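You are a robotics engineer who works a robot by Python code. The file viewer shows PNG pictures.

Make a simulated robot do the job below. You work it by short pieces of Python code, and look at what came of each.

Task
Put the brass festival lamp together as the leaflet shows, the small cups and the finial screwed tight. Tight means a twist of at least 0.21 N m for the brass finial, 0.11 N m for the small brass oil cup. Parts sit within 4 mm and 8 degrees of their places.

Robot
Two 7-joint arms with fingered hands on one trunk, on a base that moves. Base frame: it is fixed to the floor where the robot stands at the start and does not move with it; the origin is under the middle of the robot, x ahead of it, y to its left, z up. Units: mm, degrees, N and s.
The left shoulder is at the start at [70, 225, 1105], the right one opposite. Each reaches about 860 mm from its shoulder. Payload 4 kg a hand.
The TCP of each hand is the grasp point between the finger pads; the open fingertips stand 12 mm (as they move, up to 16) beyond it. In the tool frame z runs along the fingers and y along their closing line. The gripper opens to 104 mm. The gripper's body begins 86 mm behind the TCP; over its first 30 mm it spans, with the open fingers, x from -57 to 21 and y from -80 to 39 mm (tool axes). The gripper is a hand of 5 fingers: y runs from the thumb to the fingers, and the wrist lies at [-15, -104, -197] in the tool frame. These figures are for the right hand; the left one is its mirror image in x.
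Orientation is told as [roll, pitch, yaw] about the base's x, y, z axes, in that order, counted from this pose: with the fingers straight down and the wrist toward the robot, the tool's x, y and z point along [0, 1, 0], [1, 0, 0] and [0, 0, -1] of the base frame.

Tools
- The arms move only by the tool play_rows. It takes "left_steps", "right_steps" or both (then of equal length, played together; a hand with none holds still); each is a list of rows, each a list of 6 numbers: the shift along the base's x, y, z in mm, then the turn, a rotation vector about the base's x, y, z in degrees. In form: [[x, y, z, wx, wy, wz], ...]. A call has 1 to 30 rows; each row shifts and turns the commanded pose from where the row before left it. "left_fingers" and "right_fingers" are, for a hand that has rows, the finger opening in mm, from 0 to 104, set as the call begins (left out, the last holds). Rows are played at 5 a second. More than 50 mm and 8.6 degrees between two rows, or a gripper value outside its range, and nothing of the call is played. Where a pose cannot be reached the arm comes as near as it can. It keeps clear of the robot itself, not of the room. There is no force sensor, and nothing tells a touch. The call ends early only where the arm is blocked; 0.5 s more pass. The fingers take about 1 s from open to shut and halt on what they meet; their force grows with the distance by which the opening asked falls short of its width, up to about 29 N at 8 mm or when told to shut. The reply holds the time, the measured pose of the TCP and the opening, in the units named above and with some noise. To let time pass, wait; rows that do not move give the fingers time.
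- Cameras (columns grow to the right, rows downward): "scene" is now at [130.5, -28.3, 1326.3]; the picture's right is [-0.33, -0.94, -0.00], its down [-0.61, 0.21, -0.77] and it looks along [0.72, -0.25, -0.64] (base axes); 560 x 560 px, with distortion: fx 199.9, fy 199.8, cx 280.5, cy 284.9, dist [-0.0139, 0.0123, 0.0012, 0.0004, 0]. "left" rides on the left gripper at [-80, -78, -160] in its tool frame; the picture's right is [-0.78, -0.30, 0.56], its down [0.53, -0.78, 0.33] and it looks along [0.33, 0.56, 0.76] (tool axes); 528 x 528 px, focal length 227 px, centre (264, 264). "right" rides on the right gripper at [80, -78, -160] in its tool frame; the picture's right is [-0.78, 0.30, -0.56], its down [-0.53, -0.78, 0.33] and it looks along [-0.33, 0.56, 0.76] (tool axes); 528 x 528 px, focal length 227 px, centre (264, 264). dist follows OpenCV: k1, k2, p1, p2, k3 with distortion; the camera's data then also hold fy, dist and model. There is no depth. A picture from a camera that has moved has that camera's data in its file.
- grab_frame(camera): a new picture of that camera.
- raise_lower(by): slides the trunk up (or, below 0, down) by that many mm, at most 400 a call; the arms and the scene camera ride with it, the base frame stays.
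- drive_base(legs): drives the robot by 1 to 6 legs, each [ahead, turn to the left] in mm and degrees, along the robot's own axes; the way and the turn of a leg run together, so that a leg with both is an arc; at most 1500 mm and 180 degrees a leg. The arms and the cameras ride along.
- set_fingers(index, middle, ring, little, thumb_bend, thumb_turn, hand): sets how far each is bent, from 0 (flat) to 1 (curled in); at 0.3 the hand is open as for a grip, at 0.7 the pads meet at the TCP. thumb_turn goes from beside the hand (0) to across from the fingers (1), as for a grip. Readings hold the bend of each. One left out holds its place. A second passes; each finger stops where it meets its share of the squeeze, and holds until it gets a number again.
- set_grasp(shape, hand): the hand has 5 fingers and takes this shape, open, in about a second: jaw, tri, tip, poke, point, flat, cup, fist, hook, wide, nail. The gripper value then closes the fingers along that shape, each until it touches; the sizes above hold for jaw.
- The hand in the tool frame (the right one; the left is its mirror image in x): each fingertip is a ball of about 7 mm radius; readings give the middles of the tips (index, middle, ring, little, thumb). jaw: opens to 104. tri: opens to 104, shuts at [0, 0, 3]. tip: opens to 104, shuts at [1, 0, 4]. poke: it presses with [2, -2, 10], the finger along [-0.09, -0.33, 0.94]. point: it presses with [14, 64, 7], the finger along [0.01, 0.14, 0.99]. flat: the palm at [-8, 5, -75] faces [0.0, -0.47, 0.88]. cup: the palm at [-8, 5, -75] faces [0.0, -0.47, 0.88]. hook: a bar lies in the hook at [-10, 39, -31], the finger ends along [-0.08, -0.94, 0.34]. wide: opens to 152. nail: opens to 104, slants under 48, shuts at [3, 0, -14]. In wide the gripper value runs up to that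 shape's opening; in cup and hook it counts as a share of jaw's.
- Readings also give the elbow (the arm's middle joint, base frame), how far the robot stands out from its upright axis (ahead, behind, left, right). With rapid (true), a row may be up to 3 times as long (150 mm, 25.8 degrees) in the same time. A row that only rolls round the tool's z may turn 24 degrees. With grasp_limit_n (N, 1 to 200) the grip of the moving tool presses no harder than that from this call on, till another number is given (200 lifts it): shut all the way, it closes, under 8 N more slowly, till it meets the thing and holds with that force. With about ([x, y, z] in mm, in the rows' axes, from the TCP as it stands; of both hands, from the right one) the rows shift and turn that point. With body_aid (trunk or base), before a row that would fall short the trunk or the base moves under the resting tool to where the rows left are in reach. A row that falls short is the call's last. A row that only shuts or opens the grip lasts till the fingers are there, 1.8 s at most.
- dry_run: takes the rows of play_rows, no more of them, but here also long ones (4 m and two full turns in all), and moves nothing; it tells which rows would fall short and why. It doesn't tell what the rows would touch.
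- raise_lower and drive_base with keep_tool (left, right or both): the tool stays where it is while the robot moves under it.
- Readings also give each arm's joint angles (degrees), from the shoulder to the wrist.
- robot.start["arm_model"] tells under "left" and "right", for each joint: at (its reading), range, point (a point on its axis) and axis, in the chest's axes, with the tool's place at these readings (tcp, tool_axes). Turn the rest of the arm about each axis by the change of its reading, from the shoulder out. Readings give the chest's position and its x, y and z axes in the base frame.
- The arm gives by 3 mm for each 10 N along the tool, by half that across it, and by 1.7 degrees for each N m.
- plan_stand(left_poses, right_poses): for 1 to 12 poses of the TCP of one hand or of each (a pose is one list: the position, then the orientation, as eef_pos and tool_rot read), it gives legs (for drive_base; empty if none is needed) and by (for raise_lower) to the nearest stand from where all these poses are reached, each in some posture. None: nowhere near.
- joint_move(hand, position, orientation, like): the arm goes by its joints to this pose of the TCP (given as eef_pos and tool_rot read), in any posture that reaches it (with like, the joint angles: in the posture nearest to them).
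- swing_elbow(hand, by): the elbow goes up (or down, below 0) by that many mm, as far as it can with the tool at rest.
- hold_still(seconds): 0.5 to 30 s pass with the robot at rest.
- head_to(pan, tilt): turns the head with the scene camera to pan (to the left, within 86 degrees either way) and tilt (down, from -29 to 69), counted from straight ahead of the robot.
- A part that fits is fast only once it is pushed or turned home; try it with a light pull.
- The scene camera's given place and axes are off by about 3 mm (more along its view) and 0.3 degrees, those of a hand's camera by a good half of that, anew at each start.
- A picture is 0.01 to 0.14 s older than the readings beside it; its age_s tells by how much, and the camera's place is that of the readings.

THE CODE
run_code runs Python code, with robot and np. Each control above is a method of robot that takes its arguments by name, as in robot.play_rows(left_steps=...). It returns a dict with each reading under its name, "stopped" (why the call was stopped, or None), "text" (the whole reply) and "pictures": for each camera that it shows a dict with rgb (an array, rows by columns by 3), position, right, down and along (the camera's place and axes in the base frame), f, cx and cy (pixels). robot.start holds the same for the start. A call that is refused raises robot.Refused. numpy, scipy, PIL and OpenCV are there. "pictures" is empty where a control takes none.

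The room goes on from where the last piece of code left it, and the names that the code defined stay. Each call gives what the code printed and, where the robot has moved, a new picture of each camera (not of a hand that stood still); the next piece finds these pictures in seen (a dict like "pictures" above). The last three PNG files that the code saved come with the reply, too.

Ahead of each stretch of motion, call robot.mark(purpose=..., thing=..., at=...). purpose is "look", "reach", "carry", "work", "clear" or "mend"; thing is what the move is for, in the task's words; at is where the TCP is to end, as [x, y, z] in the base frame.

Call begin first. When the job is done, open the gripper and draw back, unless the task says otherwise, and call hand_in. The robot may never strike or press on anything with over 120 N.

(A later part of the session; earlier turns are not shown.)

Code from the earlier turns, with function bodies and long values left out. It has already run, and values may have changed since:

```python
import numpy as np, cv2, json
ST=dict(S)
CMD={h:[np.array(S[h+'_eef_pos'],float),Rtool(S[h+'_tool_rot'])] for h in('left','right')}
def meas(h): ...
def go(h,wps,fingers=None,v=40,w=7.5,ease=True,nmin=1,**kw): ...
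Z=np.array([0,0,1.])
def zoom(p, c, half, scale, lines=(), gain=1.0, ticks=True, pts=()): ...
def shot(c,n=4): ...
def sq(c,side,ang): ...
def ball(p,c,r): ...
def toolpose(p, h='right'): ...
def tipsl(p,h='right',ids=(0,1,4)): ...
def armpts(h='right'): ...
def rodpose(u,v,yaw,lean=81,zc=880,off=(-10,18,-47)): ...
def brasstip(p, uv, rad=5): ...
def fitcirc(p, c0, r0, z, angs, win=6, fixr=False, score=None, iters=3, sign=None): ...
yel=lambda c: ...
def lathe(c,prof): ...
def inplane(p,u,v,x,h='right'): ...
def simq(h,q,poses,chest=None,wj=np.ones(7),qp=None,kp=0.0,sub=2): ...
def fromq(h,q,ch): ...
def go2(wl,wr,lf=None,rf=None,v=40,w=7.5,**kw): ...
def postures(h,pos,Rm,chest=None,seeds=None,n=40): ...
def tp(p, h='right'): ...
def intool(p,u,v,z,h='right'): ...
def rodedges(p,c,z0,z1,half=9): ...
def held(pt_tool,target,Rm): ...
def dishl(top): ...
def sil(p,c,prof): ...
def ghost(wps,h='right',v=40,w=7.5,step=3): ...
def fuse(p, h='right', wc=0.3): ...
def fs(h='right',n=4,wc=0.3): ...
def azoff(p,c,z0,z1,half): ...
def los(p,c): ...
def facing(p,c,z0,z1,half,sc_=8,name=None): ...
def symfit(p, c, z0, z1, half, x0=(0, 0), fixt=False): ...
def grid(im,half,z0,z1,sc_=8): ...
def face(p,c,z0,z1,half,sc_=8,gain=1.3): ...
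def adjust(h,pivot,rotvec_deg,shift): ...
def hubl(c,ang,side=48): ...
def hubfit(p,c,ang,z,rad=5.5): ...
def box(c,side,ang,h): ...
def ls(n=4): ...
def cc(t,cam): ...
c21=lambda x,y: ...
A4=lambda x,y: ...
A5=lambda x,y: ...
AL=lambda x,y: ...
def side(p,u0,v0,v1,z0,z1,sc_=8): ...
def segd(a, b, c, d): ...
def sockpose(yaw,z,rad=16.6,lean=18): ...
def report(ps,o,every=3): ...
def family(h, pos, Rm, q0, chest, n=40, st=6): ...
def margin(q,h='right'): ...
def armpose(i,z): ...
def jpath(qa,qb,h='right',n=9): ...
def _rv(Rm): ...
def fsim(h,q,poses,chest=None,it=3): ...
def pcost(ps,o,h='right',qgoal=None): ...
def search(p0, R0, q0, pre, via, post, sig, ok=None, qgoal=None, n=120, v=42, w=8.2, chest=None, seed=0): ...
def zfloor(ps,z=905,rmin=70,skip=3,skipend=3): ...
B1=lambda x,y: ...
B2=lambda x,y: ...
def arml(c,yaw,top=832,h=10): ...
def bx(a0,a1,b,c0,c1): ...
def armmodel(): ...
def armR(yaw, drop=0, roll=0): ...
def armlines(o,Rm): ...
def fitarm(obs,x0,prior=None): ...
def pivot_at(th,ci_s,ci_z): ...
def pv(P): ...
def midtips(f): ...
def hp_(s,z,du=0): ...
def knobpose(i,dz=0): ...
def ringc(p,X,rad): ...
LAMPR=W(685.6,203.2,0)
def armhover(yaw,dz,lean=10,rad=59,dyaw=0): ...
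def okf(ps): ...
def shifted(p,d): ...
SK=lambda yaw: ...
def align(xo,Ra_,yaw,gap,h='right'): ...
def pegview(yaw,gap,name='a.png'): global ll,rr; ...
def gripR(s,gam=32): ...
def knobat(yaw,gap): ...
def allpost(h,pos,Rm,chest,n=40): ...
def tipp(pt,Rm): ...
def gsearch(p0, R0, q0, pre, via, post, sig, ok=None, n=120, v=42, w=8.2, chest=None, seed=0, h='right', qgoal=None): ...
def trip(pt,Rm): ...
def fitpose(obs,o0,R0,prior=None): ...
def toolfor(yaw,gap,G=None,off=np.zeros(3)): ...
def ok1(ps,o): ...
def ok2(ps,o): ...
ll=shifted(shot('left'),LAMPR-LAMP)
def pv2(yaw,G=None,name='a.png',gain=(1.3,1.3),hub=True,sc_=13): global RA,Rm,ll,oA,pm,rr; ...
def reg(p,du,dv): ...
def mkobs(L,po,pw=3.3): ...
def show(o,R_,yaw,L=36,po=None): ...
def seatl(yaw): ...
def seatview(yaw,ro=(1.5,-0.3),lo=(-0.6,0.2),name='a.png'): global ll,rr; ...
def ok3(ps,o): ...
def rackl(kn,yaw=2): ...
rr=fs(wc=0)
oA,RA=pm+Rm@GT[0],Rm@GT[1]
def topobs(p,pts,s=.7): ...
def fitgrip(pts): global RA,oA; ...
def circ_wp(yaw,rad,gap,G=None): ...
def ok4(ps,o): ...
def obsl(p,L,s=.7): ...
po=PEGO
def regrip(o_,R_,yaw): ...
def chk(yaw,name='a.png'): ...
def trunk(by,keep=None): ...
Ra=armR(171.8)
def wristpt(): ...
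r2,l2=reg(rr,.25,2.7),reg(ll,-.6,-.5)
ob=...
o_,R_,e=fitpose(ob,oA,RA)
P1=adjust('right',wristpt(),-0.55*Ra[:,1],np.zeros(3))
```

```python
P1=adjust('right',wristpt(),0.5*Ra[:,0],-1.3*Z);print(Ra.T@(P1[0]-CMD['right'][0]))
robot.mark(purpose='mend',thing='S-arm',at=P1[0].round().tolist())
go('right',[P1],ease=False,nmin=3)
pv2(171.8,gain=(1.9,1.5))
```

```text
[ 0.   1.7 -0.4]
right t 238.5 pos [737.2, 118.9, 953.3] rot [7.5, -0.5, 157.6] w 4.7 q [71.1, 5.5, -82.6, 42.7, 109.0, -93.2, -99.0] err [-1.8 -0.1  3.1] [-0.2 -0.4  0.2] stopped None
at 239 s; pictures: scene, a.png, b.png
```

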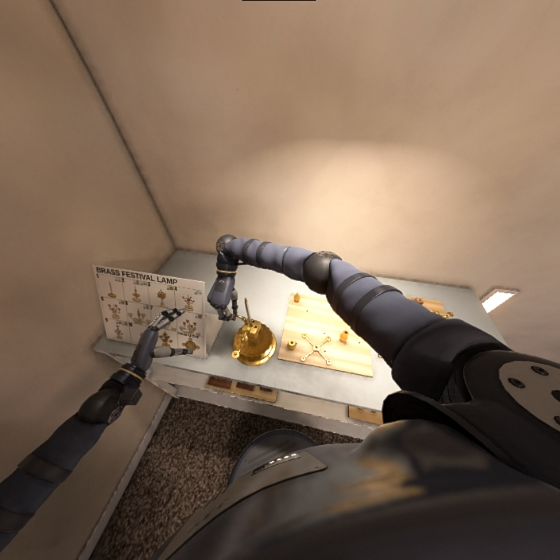

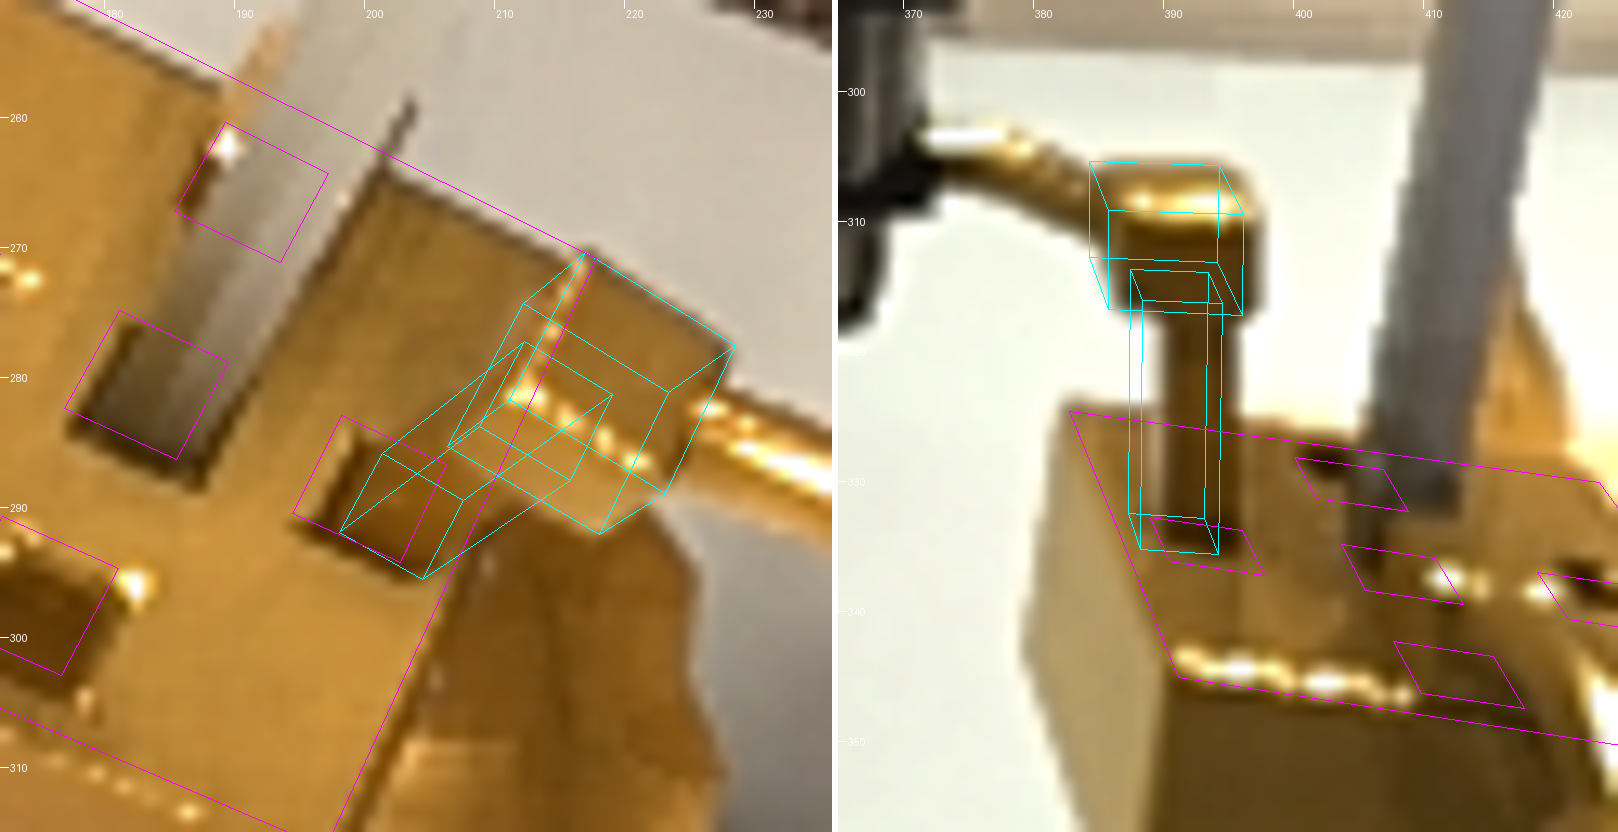

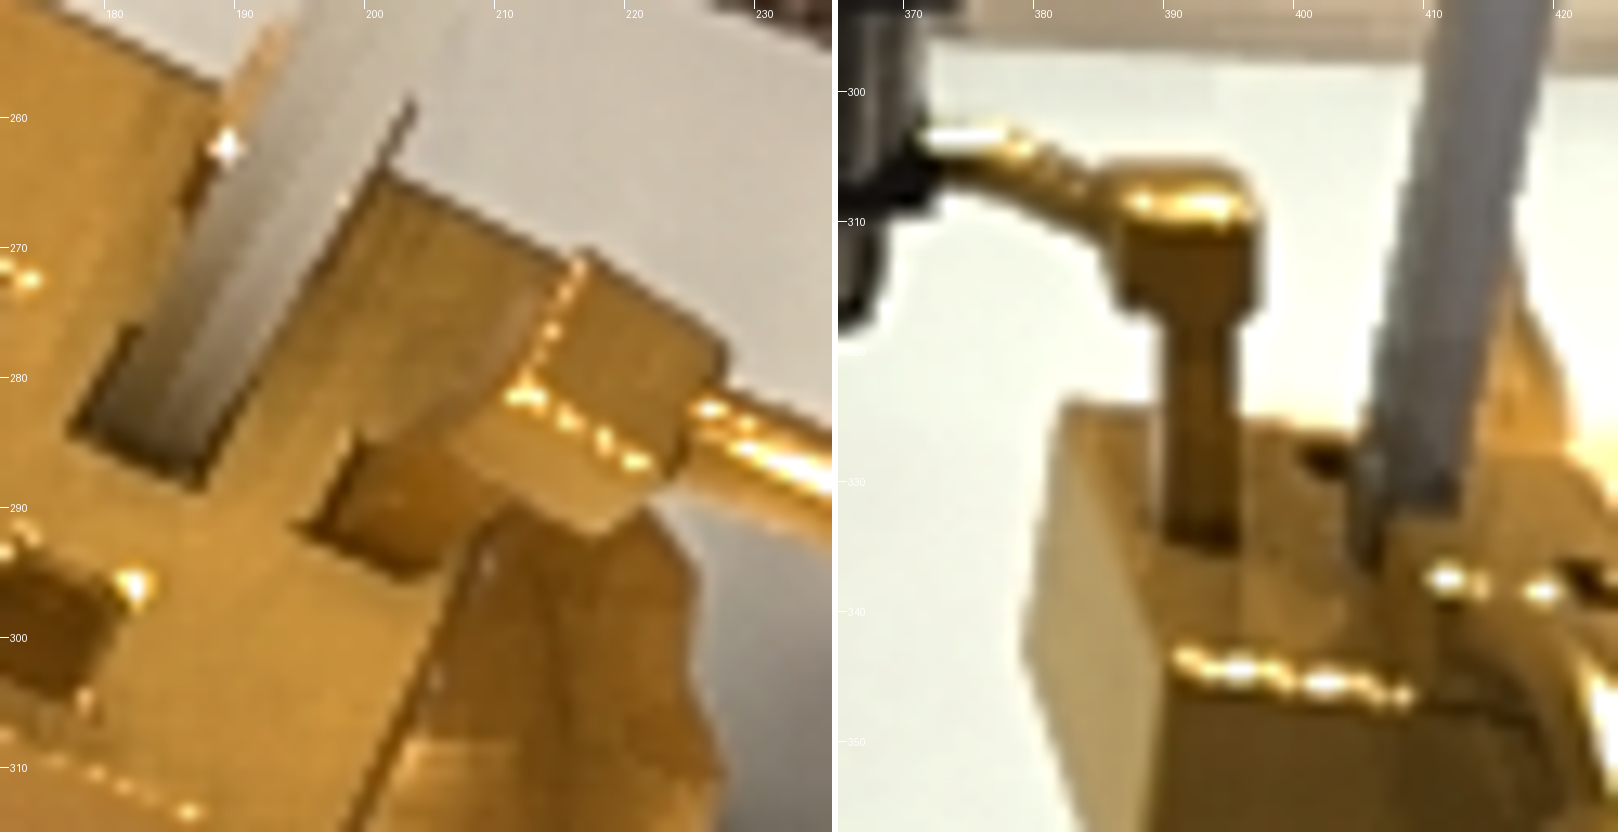

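```python
robot.mark(purpose='carry',thing='S-arm',at=(CMD['right'][0]-24*Z).round().tolist())
trunk(-3)
pv2(171.8,gain=(1.9,1.5))
```

```text
trunk 1309.7 -> 1309.8 None
right t 239.2 pos [738.5, 120.6, 950.0] rot [7.3, -0.5, 157.7] w 4.7 q [70.9, 5.1, -82.6, 41.9, 108.9, -93.2, -99.5] err [-0.5  1.6  2.8] [-0.  -0.5  0.3] stopped None
at 239 s; pictures: scene, a.png, b.png
```

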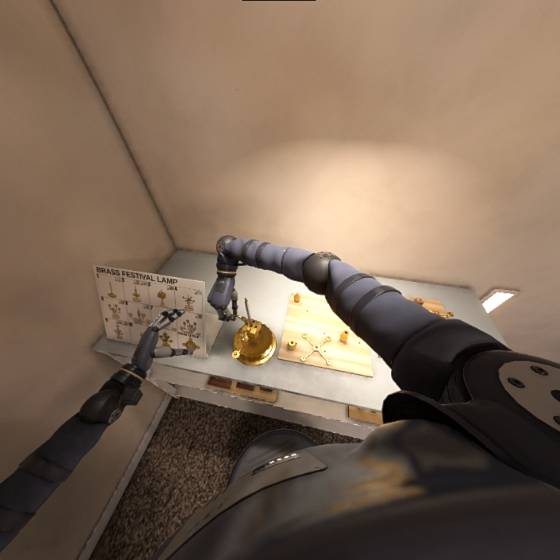

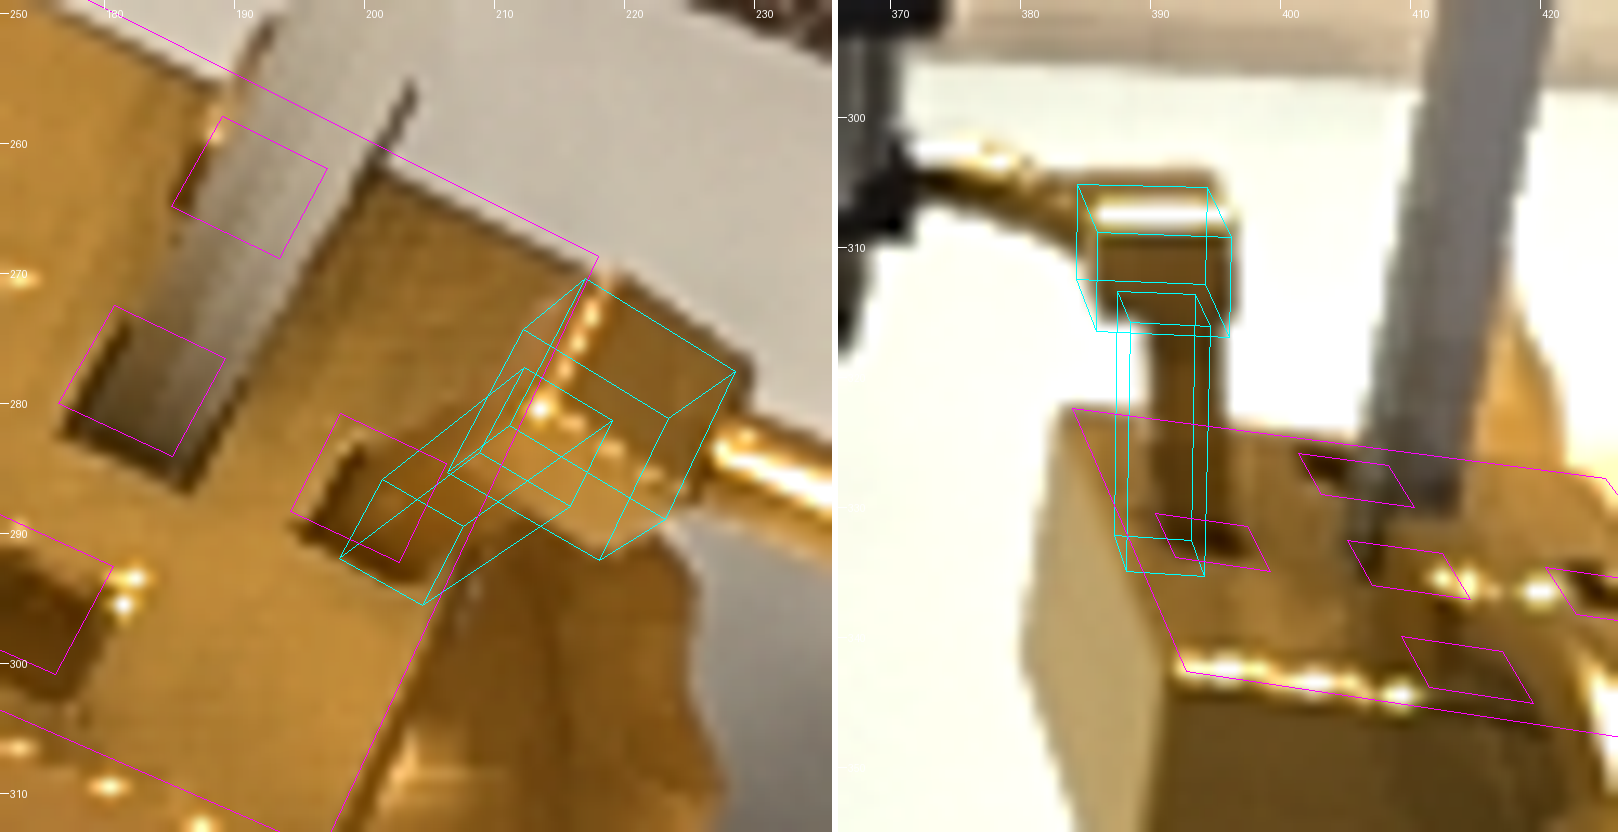

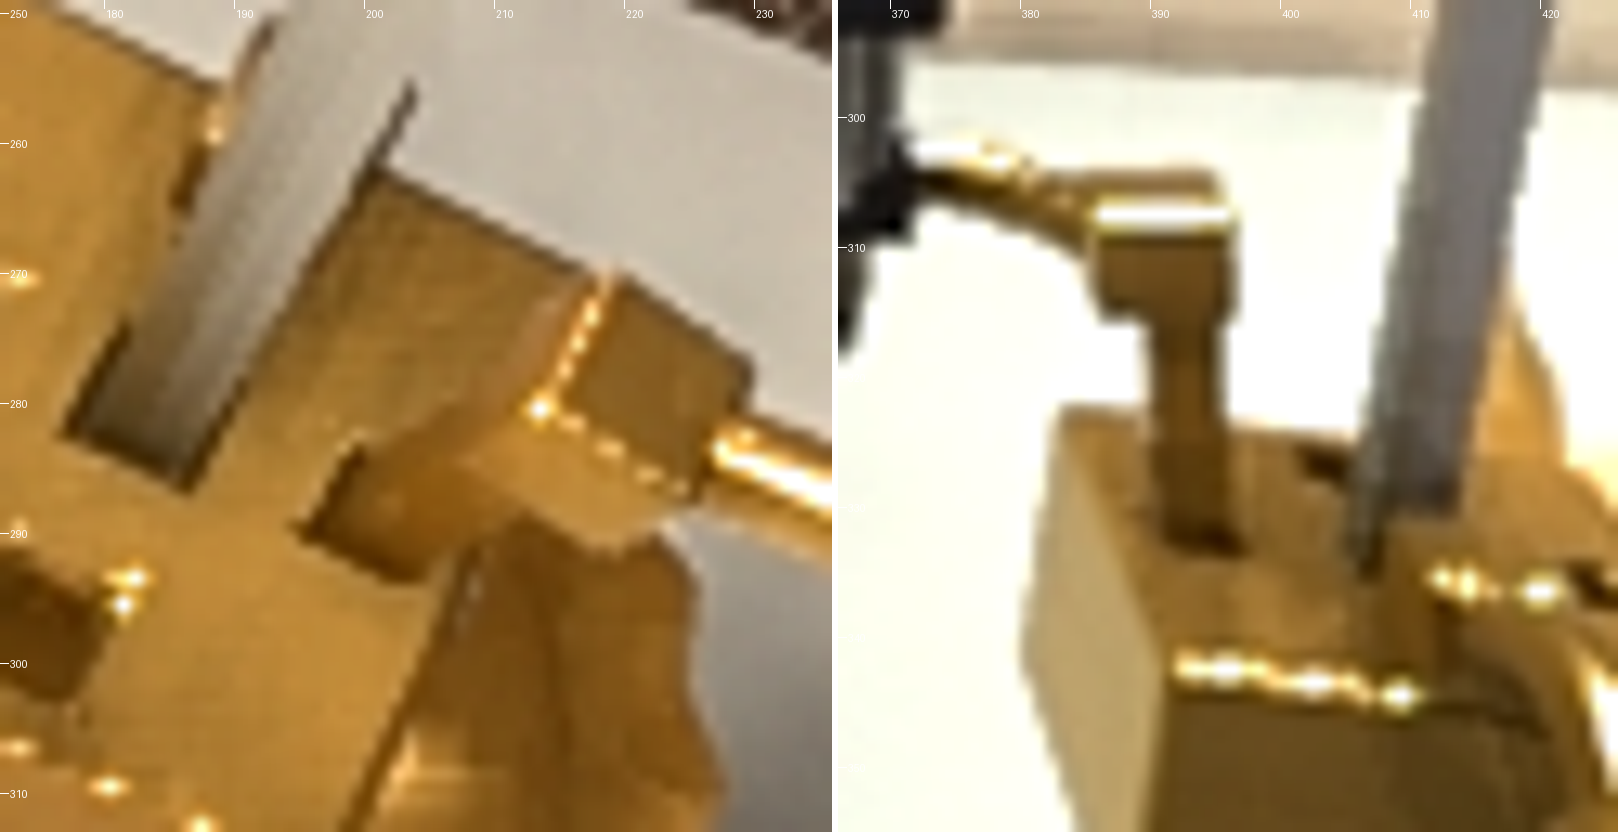

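```python
r2,l2=reg(rr,.5,2.5),reg(ll,-1.1,-.2)
zoom(l2,SK(171.8)+Ra@np.array([45,0,22]),(60,35),12,gain=1.5).save('b.png')
ob=topobs(r2,[(219,269.3),(230.3,277.3),(213,280.3),(225,287.5),None,None,(256.5,304.3)])+obsl(r2,[((-5.5,-5.5,-10),207,284.7),((5.5,-5.5,-10),218.7,291.7)])+obsl(l2,[((-5.5,5.5,0),396.5,307.5),((-5.5,-5.5,0),395,304),((-5.5,5.5,-10),396.8,315.8),((5.5,5.5,-10),386,315.5)])+obsl(l2,[((po+3.3,3.3,-30),390.7,329.5),((po-3.3,3.3,-30),396.3,329.3)],1)
o_,R_,e=fitpose(ob,oA,RA);print(e.round(1));show(o_,R_,171.8);chk(171.8)
```

```text
[-0.4  0.1 -0.7 -0.6  0.5  0.2 -0.1  0.7  0.9  0.8  0.4 -0.6 -0.2 -0.4  0.   0.7 -0.8 -0.4  0.3 -0.4  1.   0.5 -0.3 -0.2  0.2 -0. ]
tip in socket frame (a,b,z) [ 0.1 -1.3 -0.2] rot err about a,b,z [-3.  11.7 -1.5]
at 239 s; pictures: b.png, a.png
```

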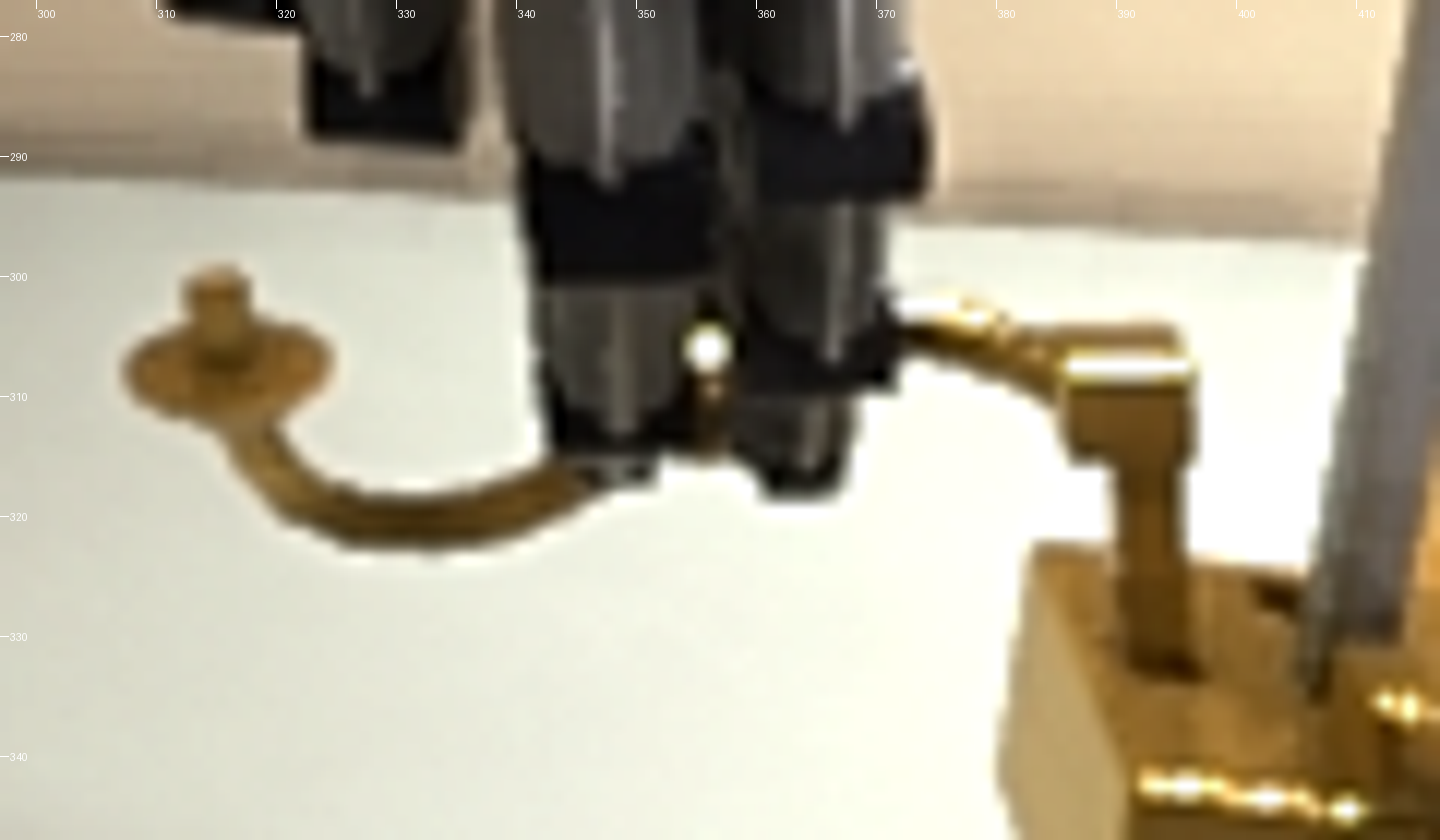

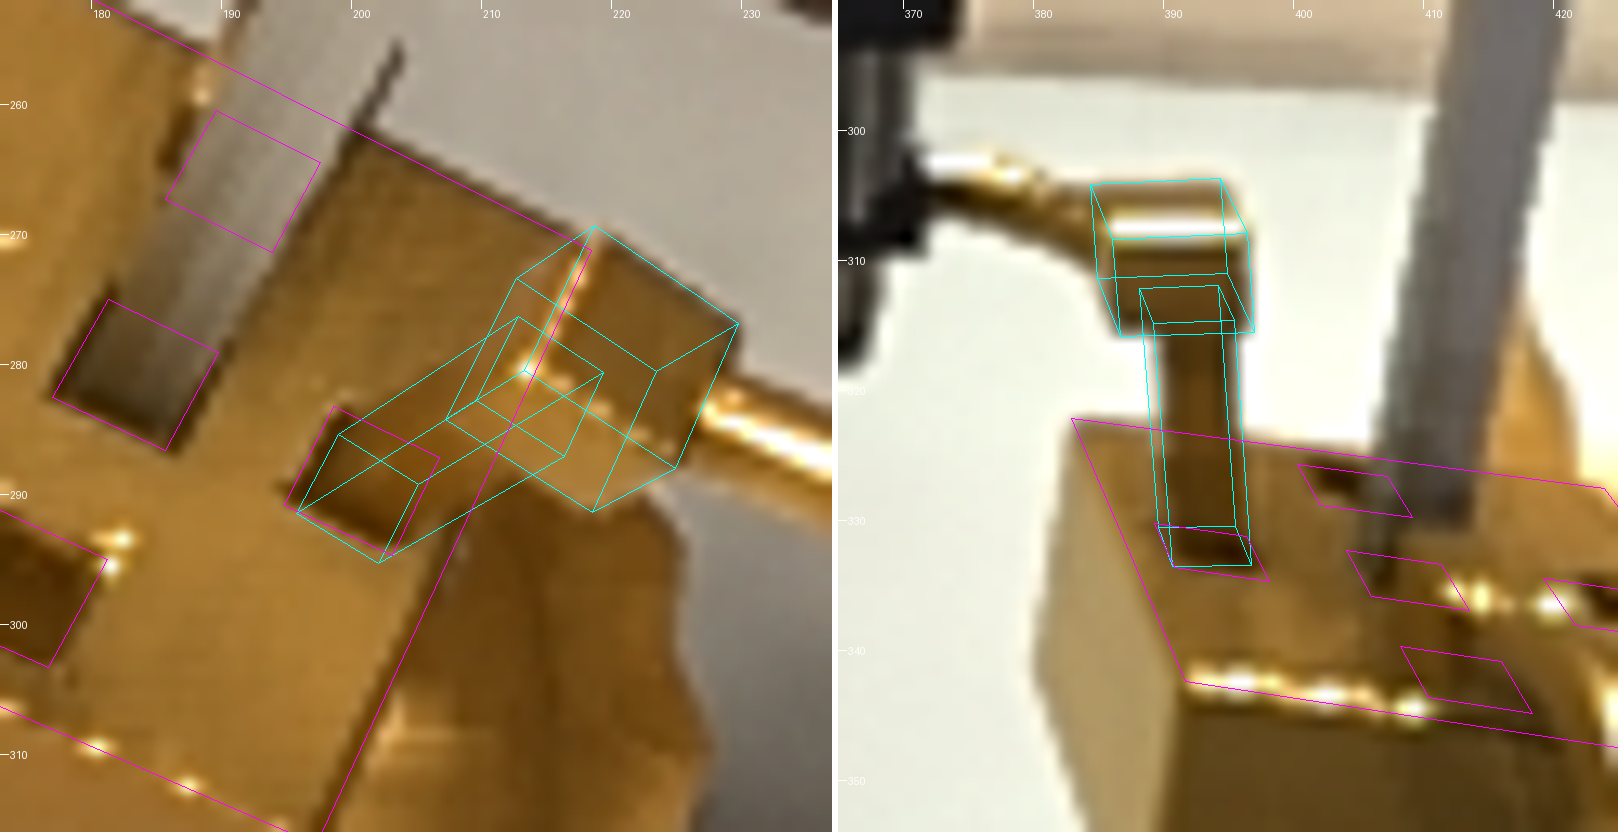

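```python
GR=regrip(o_,R_,171.8)
tipc=SK(171.8)+(CMD['right'][0]-meas('right')[0])
P1=adjust('right',tipc,-7*Ra[:,1]+1.0*Z,-1.5*Z)
robot.mark(purpose='mend',thing='S-arm',at=P1[0].round().tolist())
go('right',[P1],w=1.5,ease=False)
pv2(171.8,gain=(1.9,1.5))
```

```text
right t 240.7 pos [735.0, 116.3, 954.1] rot [0.3, -1.1, 158.7] w 5.0 q [69.4, 11.9, -80.4, 53.8, 108.4, -88.0, -99.6] err [-2.   0.3  2.5] [ 0.1 -0.2  0.2] stopped None
at 241 s; pictures: scene, right, a.png, b.png
```

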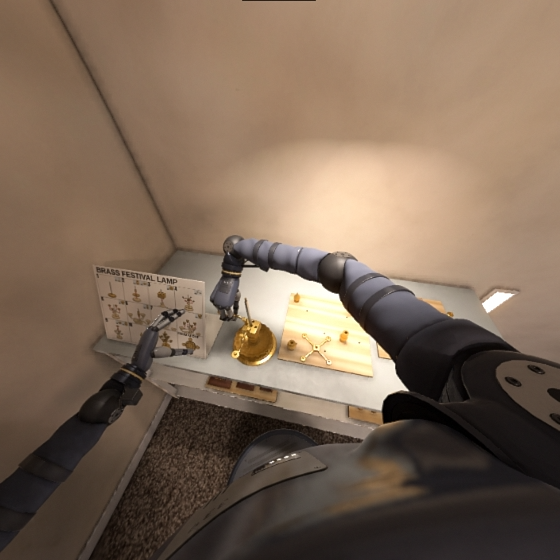

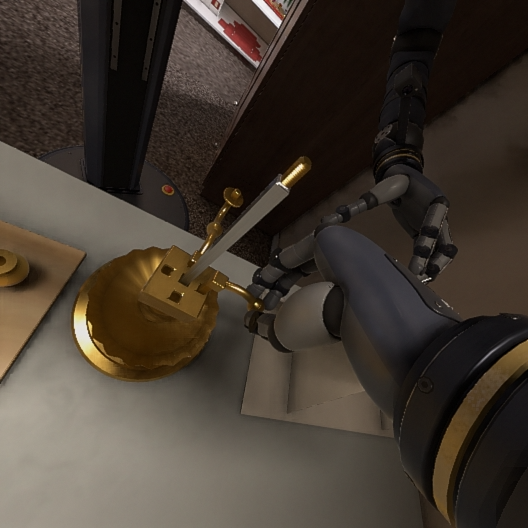

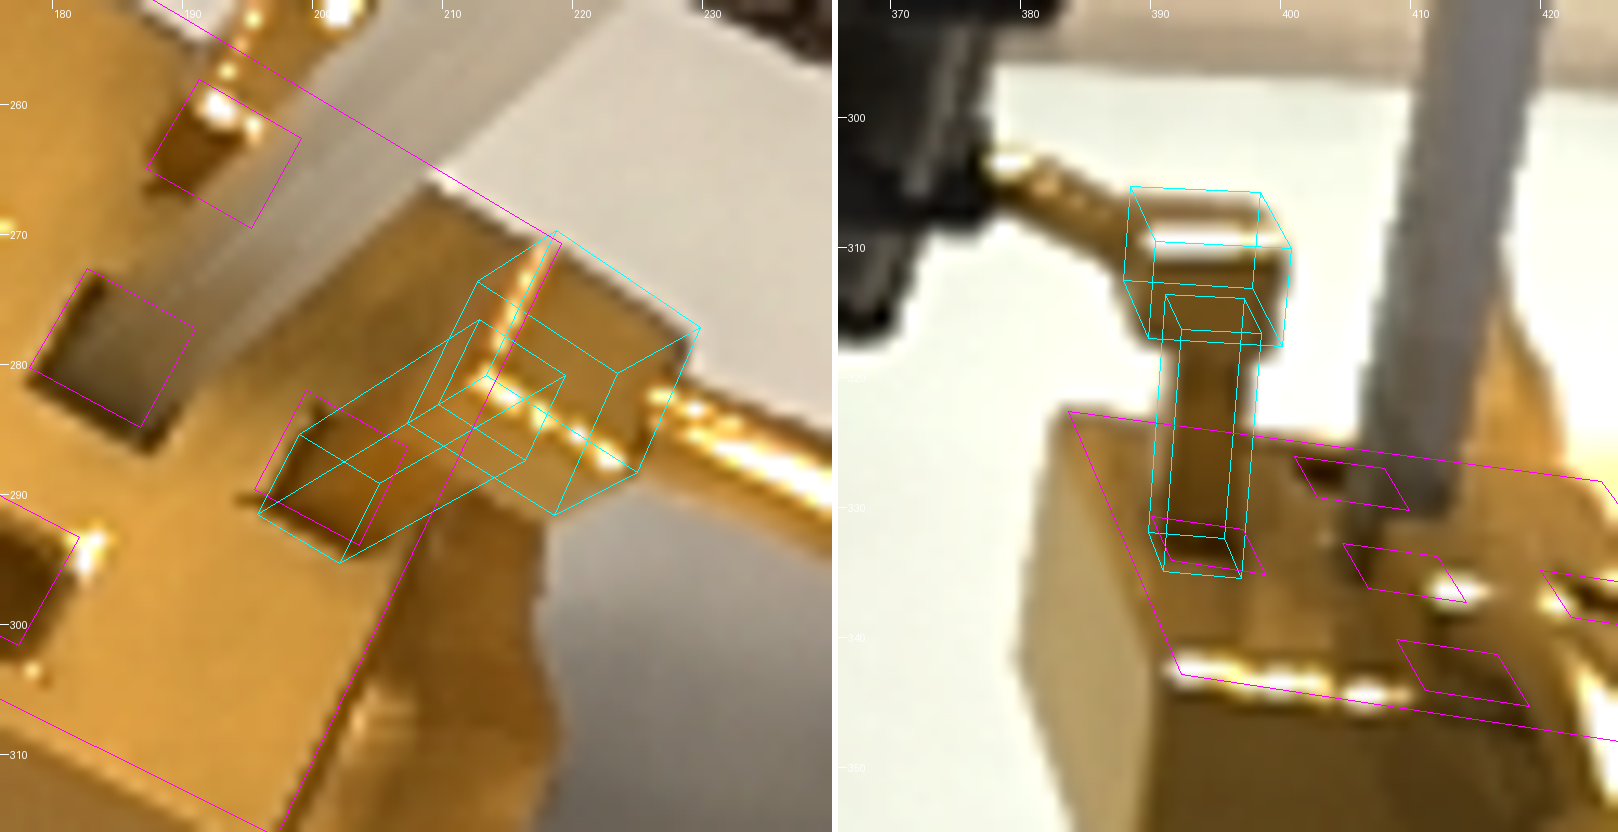

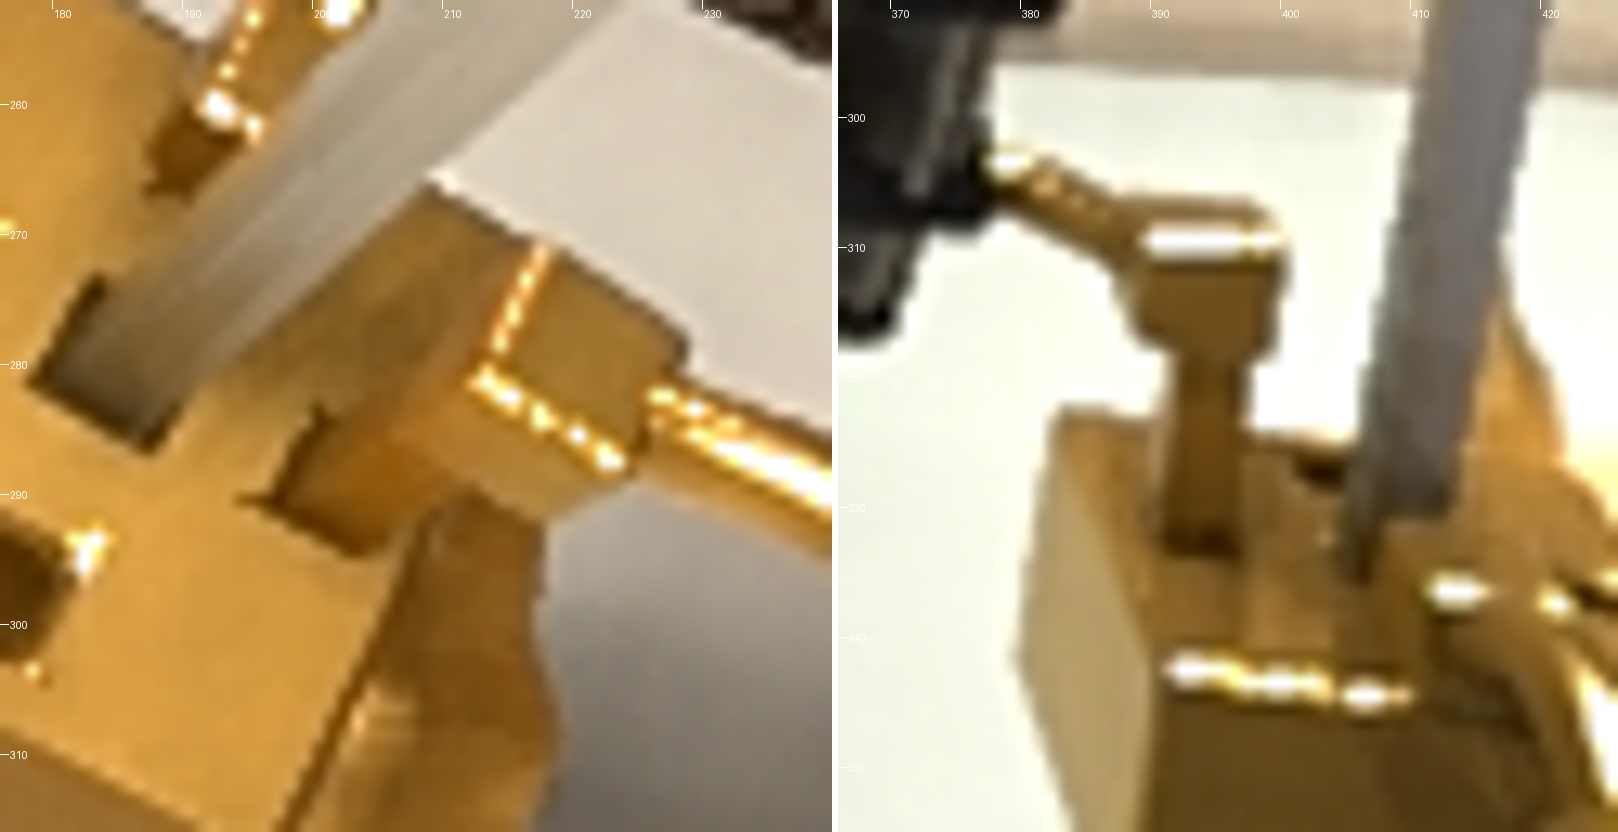

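```python
tipc=SK(171.8)+(CMD['right'][0]-meas('right')[0])
P1=adjust('right',tipc,-4*Ra[:,1],-5*Z-0.3*Ra[:,0])
robot.mark(purpose='carry',thing='S-arm',at=(P1[0]-17*Z).round().tolist())
go('right',[P1],w=1.0,ease=False)
pv2(171.8,gain=(1.9,1.5))
```

```text
right t 241.7 pos [733.5, 114.4, 952.5] rot [-3.6, -1.0, 158.8] w 5.0 q [68.0, 15.2, -79.2, 59.0, 107.7, -84.7, -100.3] err [-2.6  0.7  2.8] [-0.  -0.3  0.2] stopped None
at 242 s; pictures: scene, right, a.png, b.png
```

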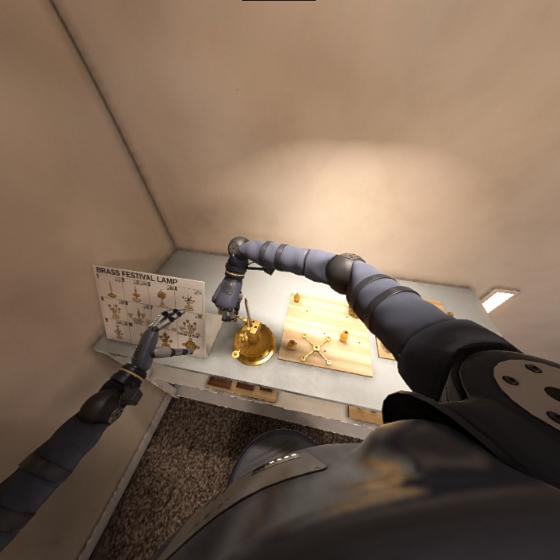

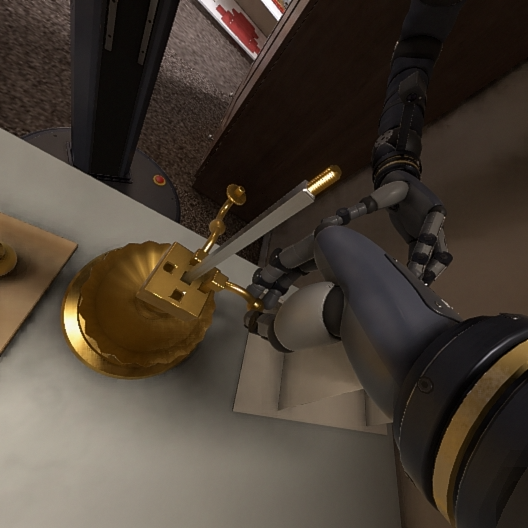

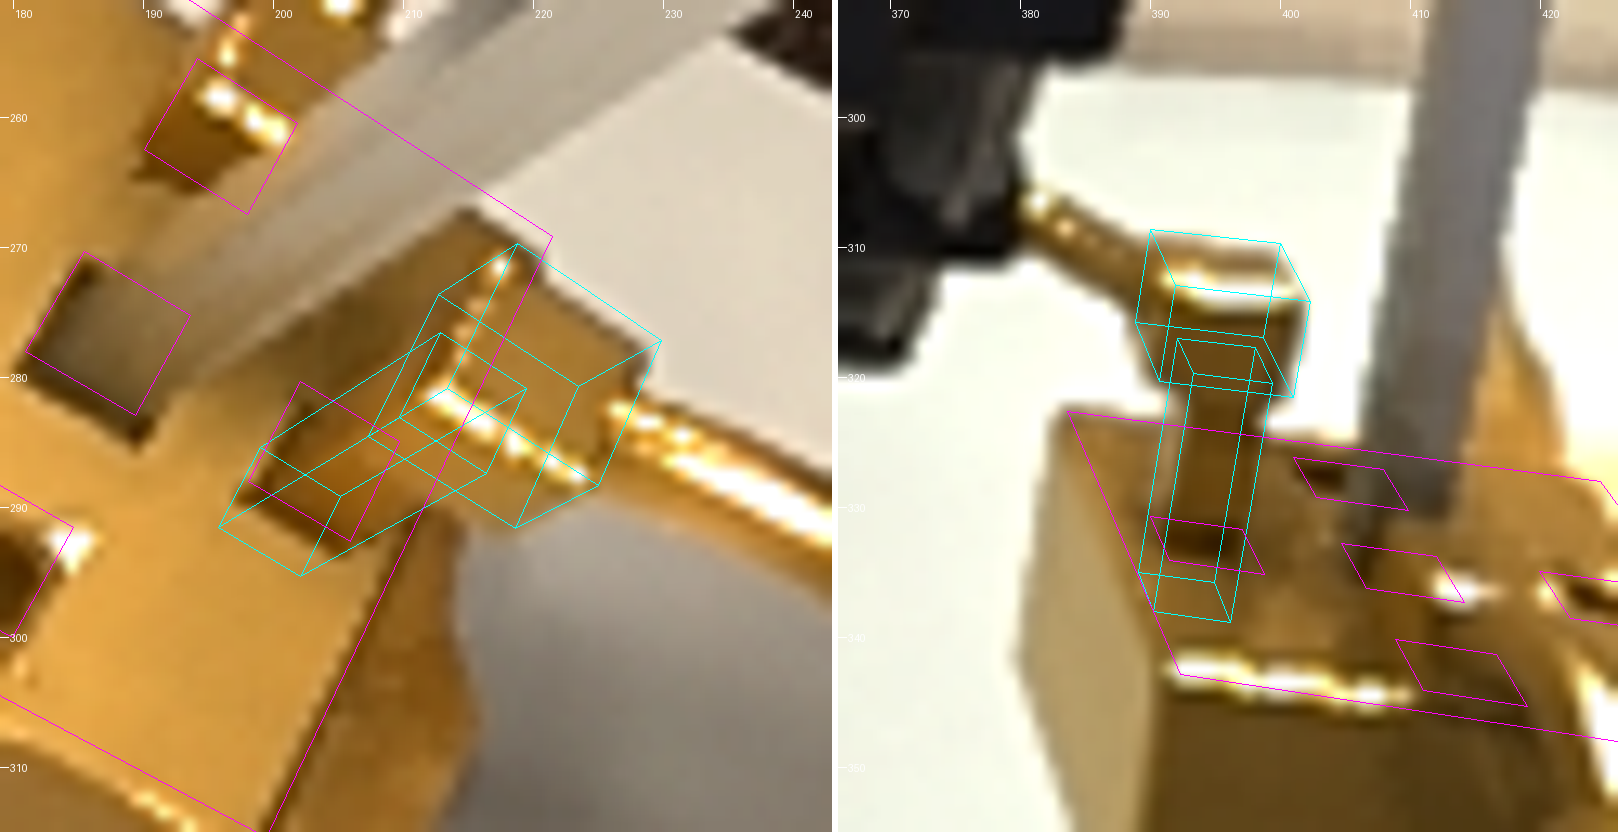

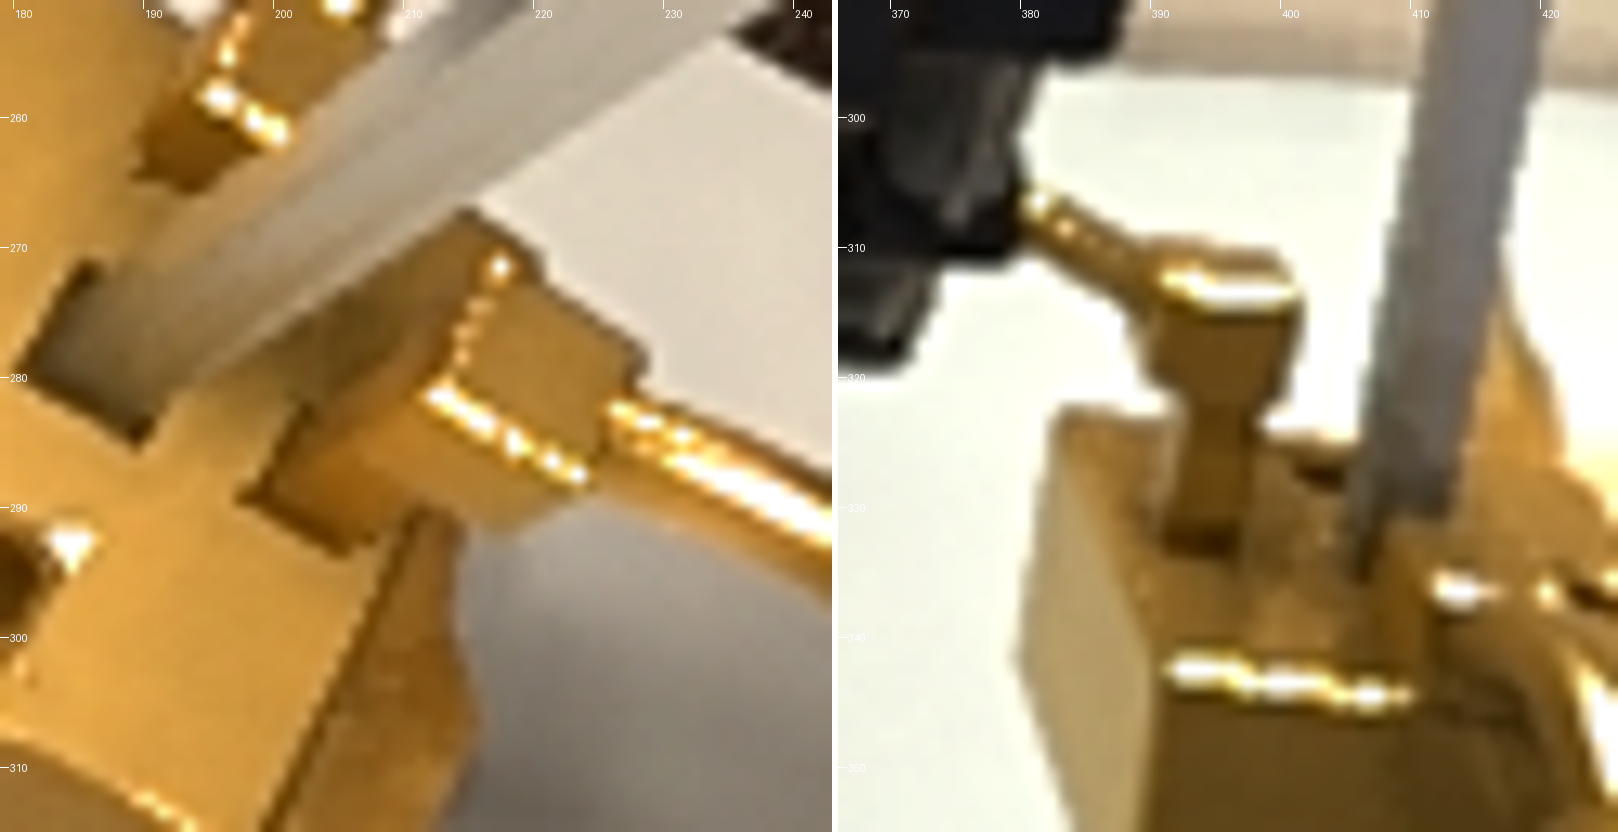

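```python
trunk(-9)
pv2(171.8,gain=(1.9,1.5))
zoom(ll,LAMPR+1030*Z,(90,110),4,gain=1.5).save('a.png')
```

```text
trunk 1309.7 -> 1298.3 None
right t 242.4 pos [734.6, 114.6, 942.2] rot [-3.5, -1.1, 158.8] w 5.0 q [68.6, 15.2, -79.9, 58.9, 108.5, -84.6, -100.2] err [-1.5  0.9  1.5] [-0.1 -0.2  0.2] stopped None
at 242 s; pictures: scene, right, left, b.png, a.png
```

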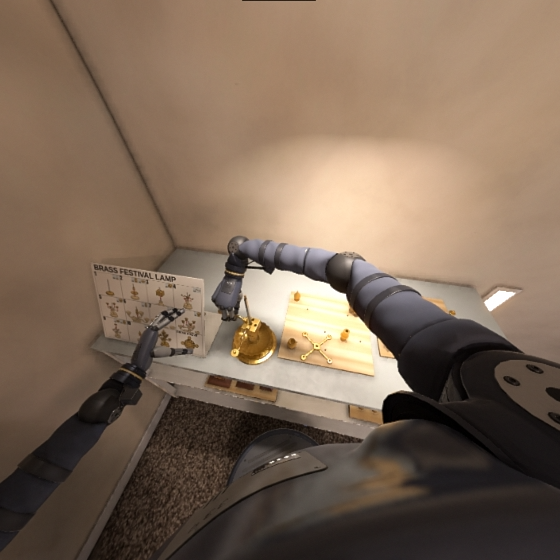

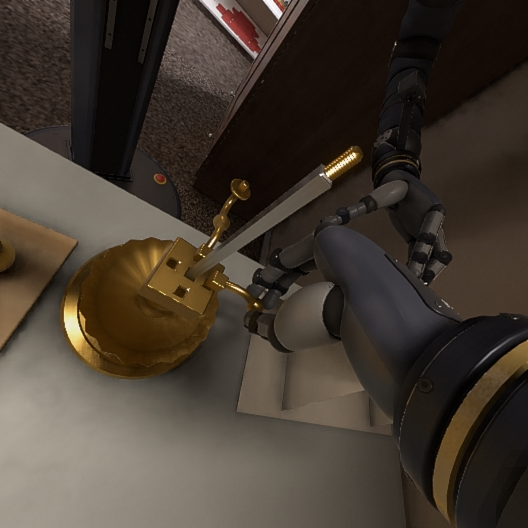

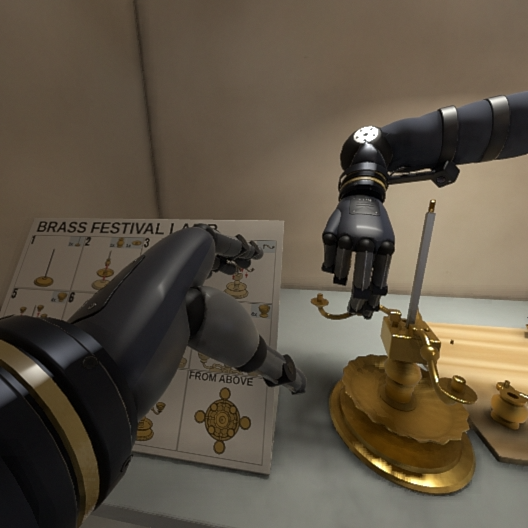

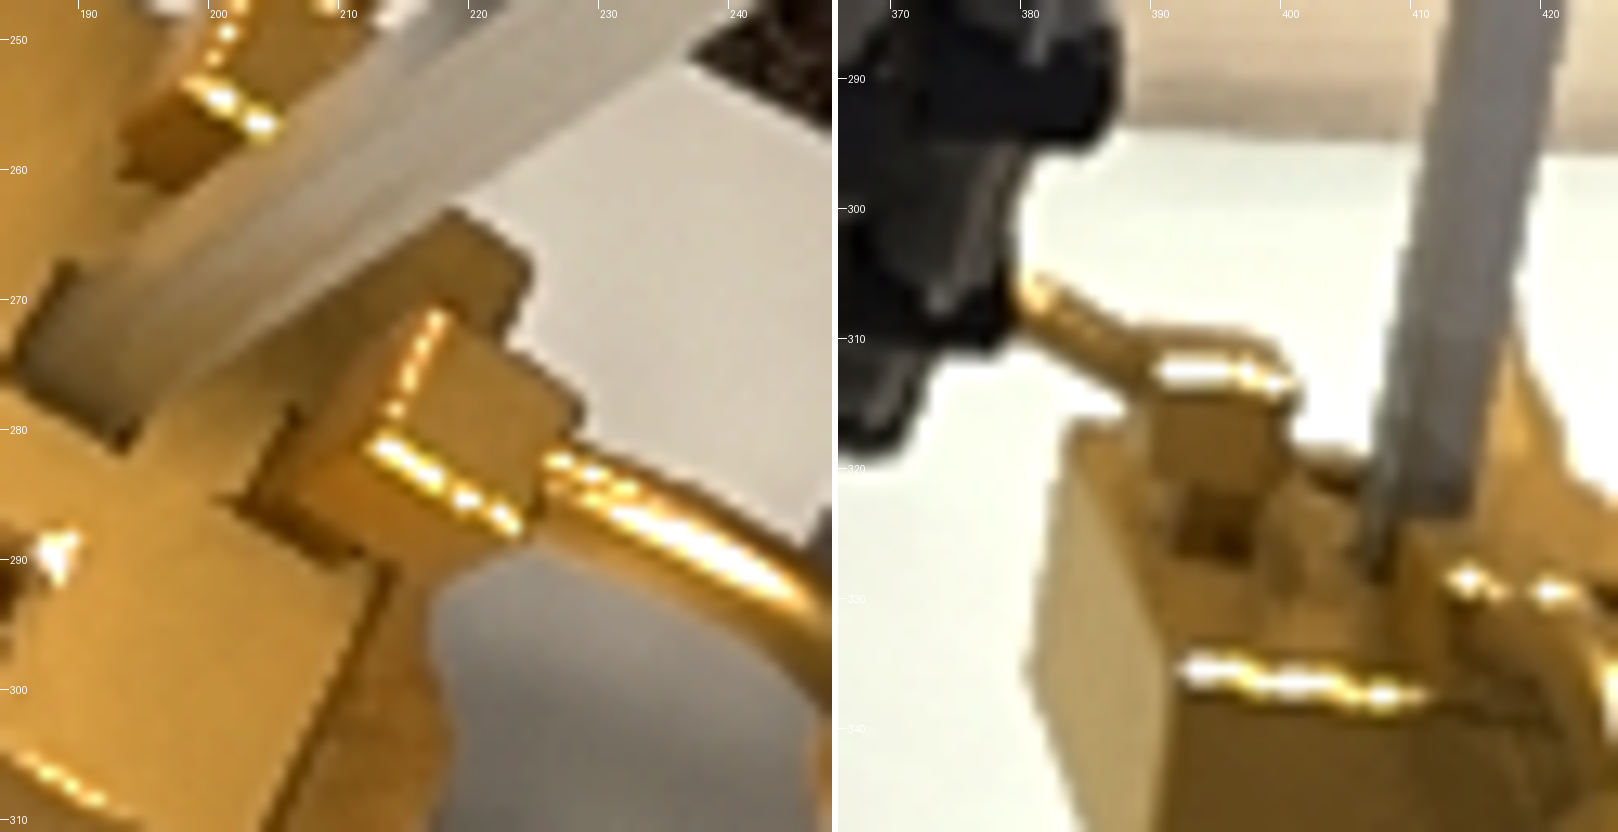

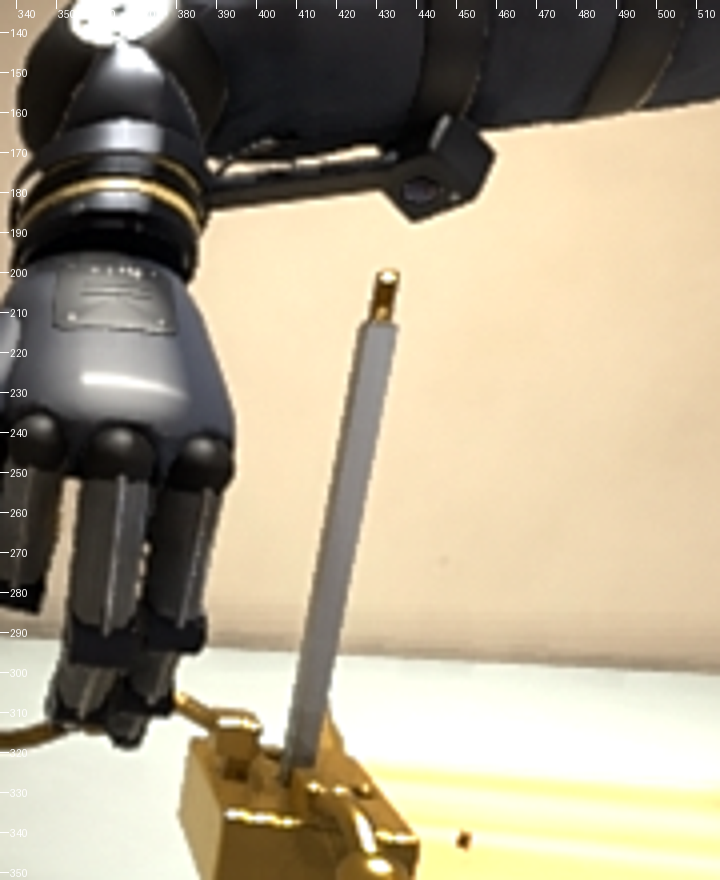

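```python
robot.mark(purpose='work',thing='S-arm',at=(CMD['right'][0]-8.5*Z).round().tolist())
trunk(-8.5)
seatview(171.8,ro=(.3,2.2),lo=(-.8,0))
```

```text
trunk 1298.3 -> 1290.5 None
right t 243.3 pos [734.8, 114.8, 935.4] rot [-3.6, -1.1, 158.8] w 5.0 q [68.6, 15.3, -79.8, 59.0, 108.4, -84.6, -100.3] err [-1.3  1.1  3.2] [-0.  -0.2  0.2] stopped None
at 243 s; pictures: scene, right, left, a.png
```

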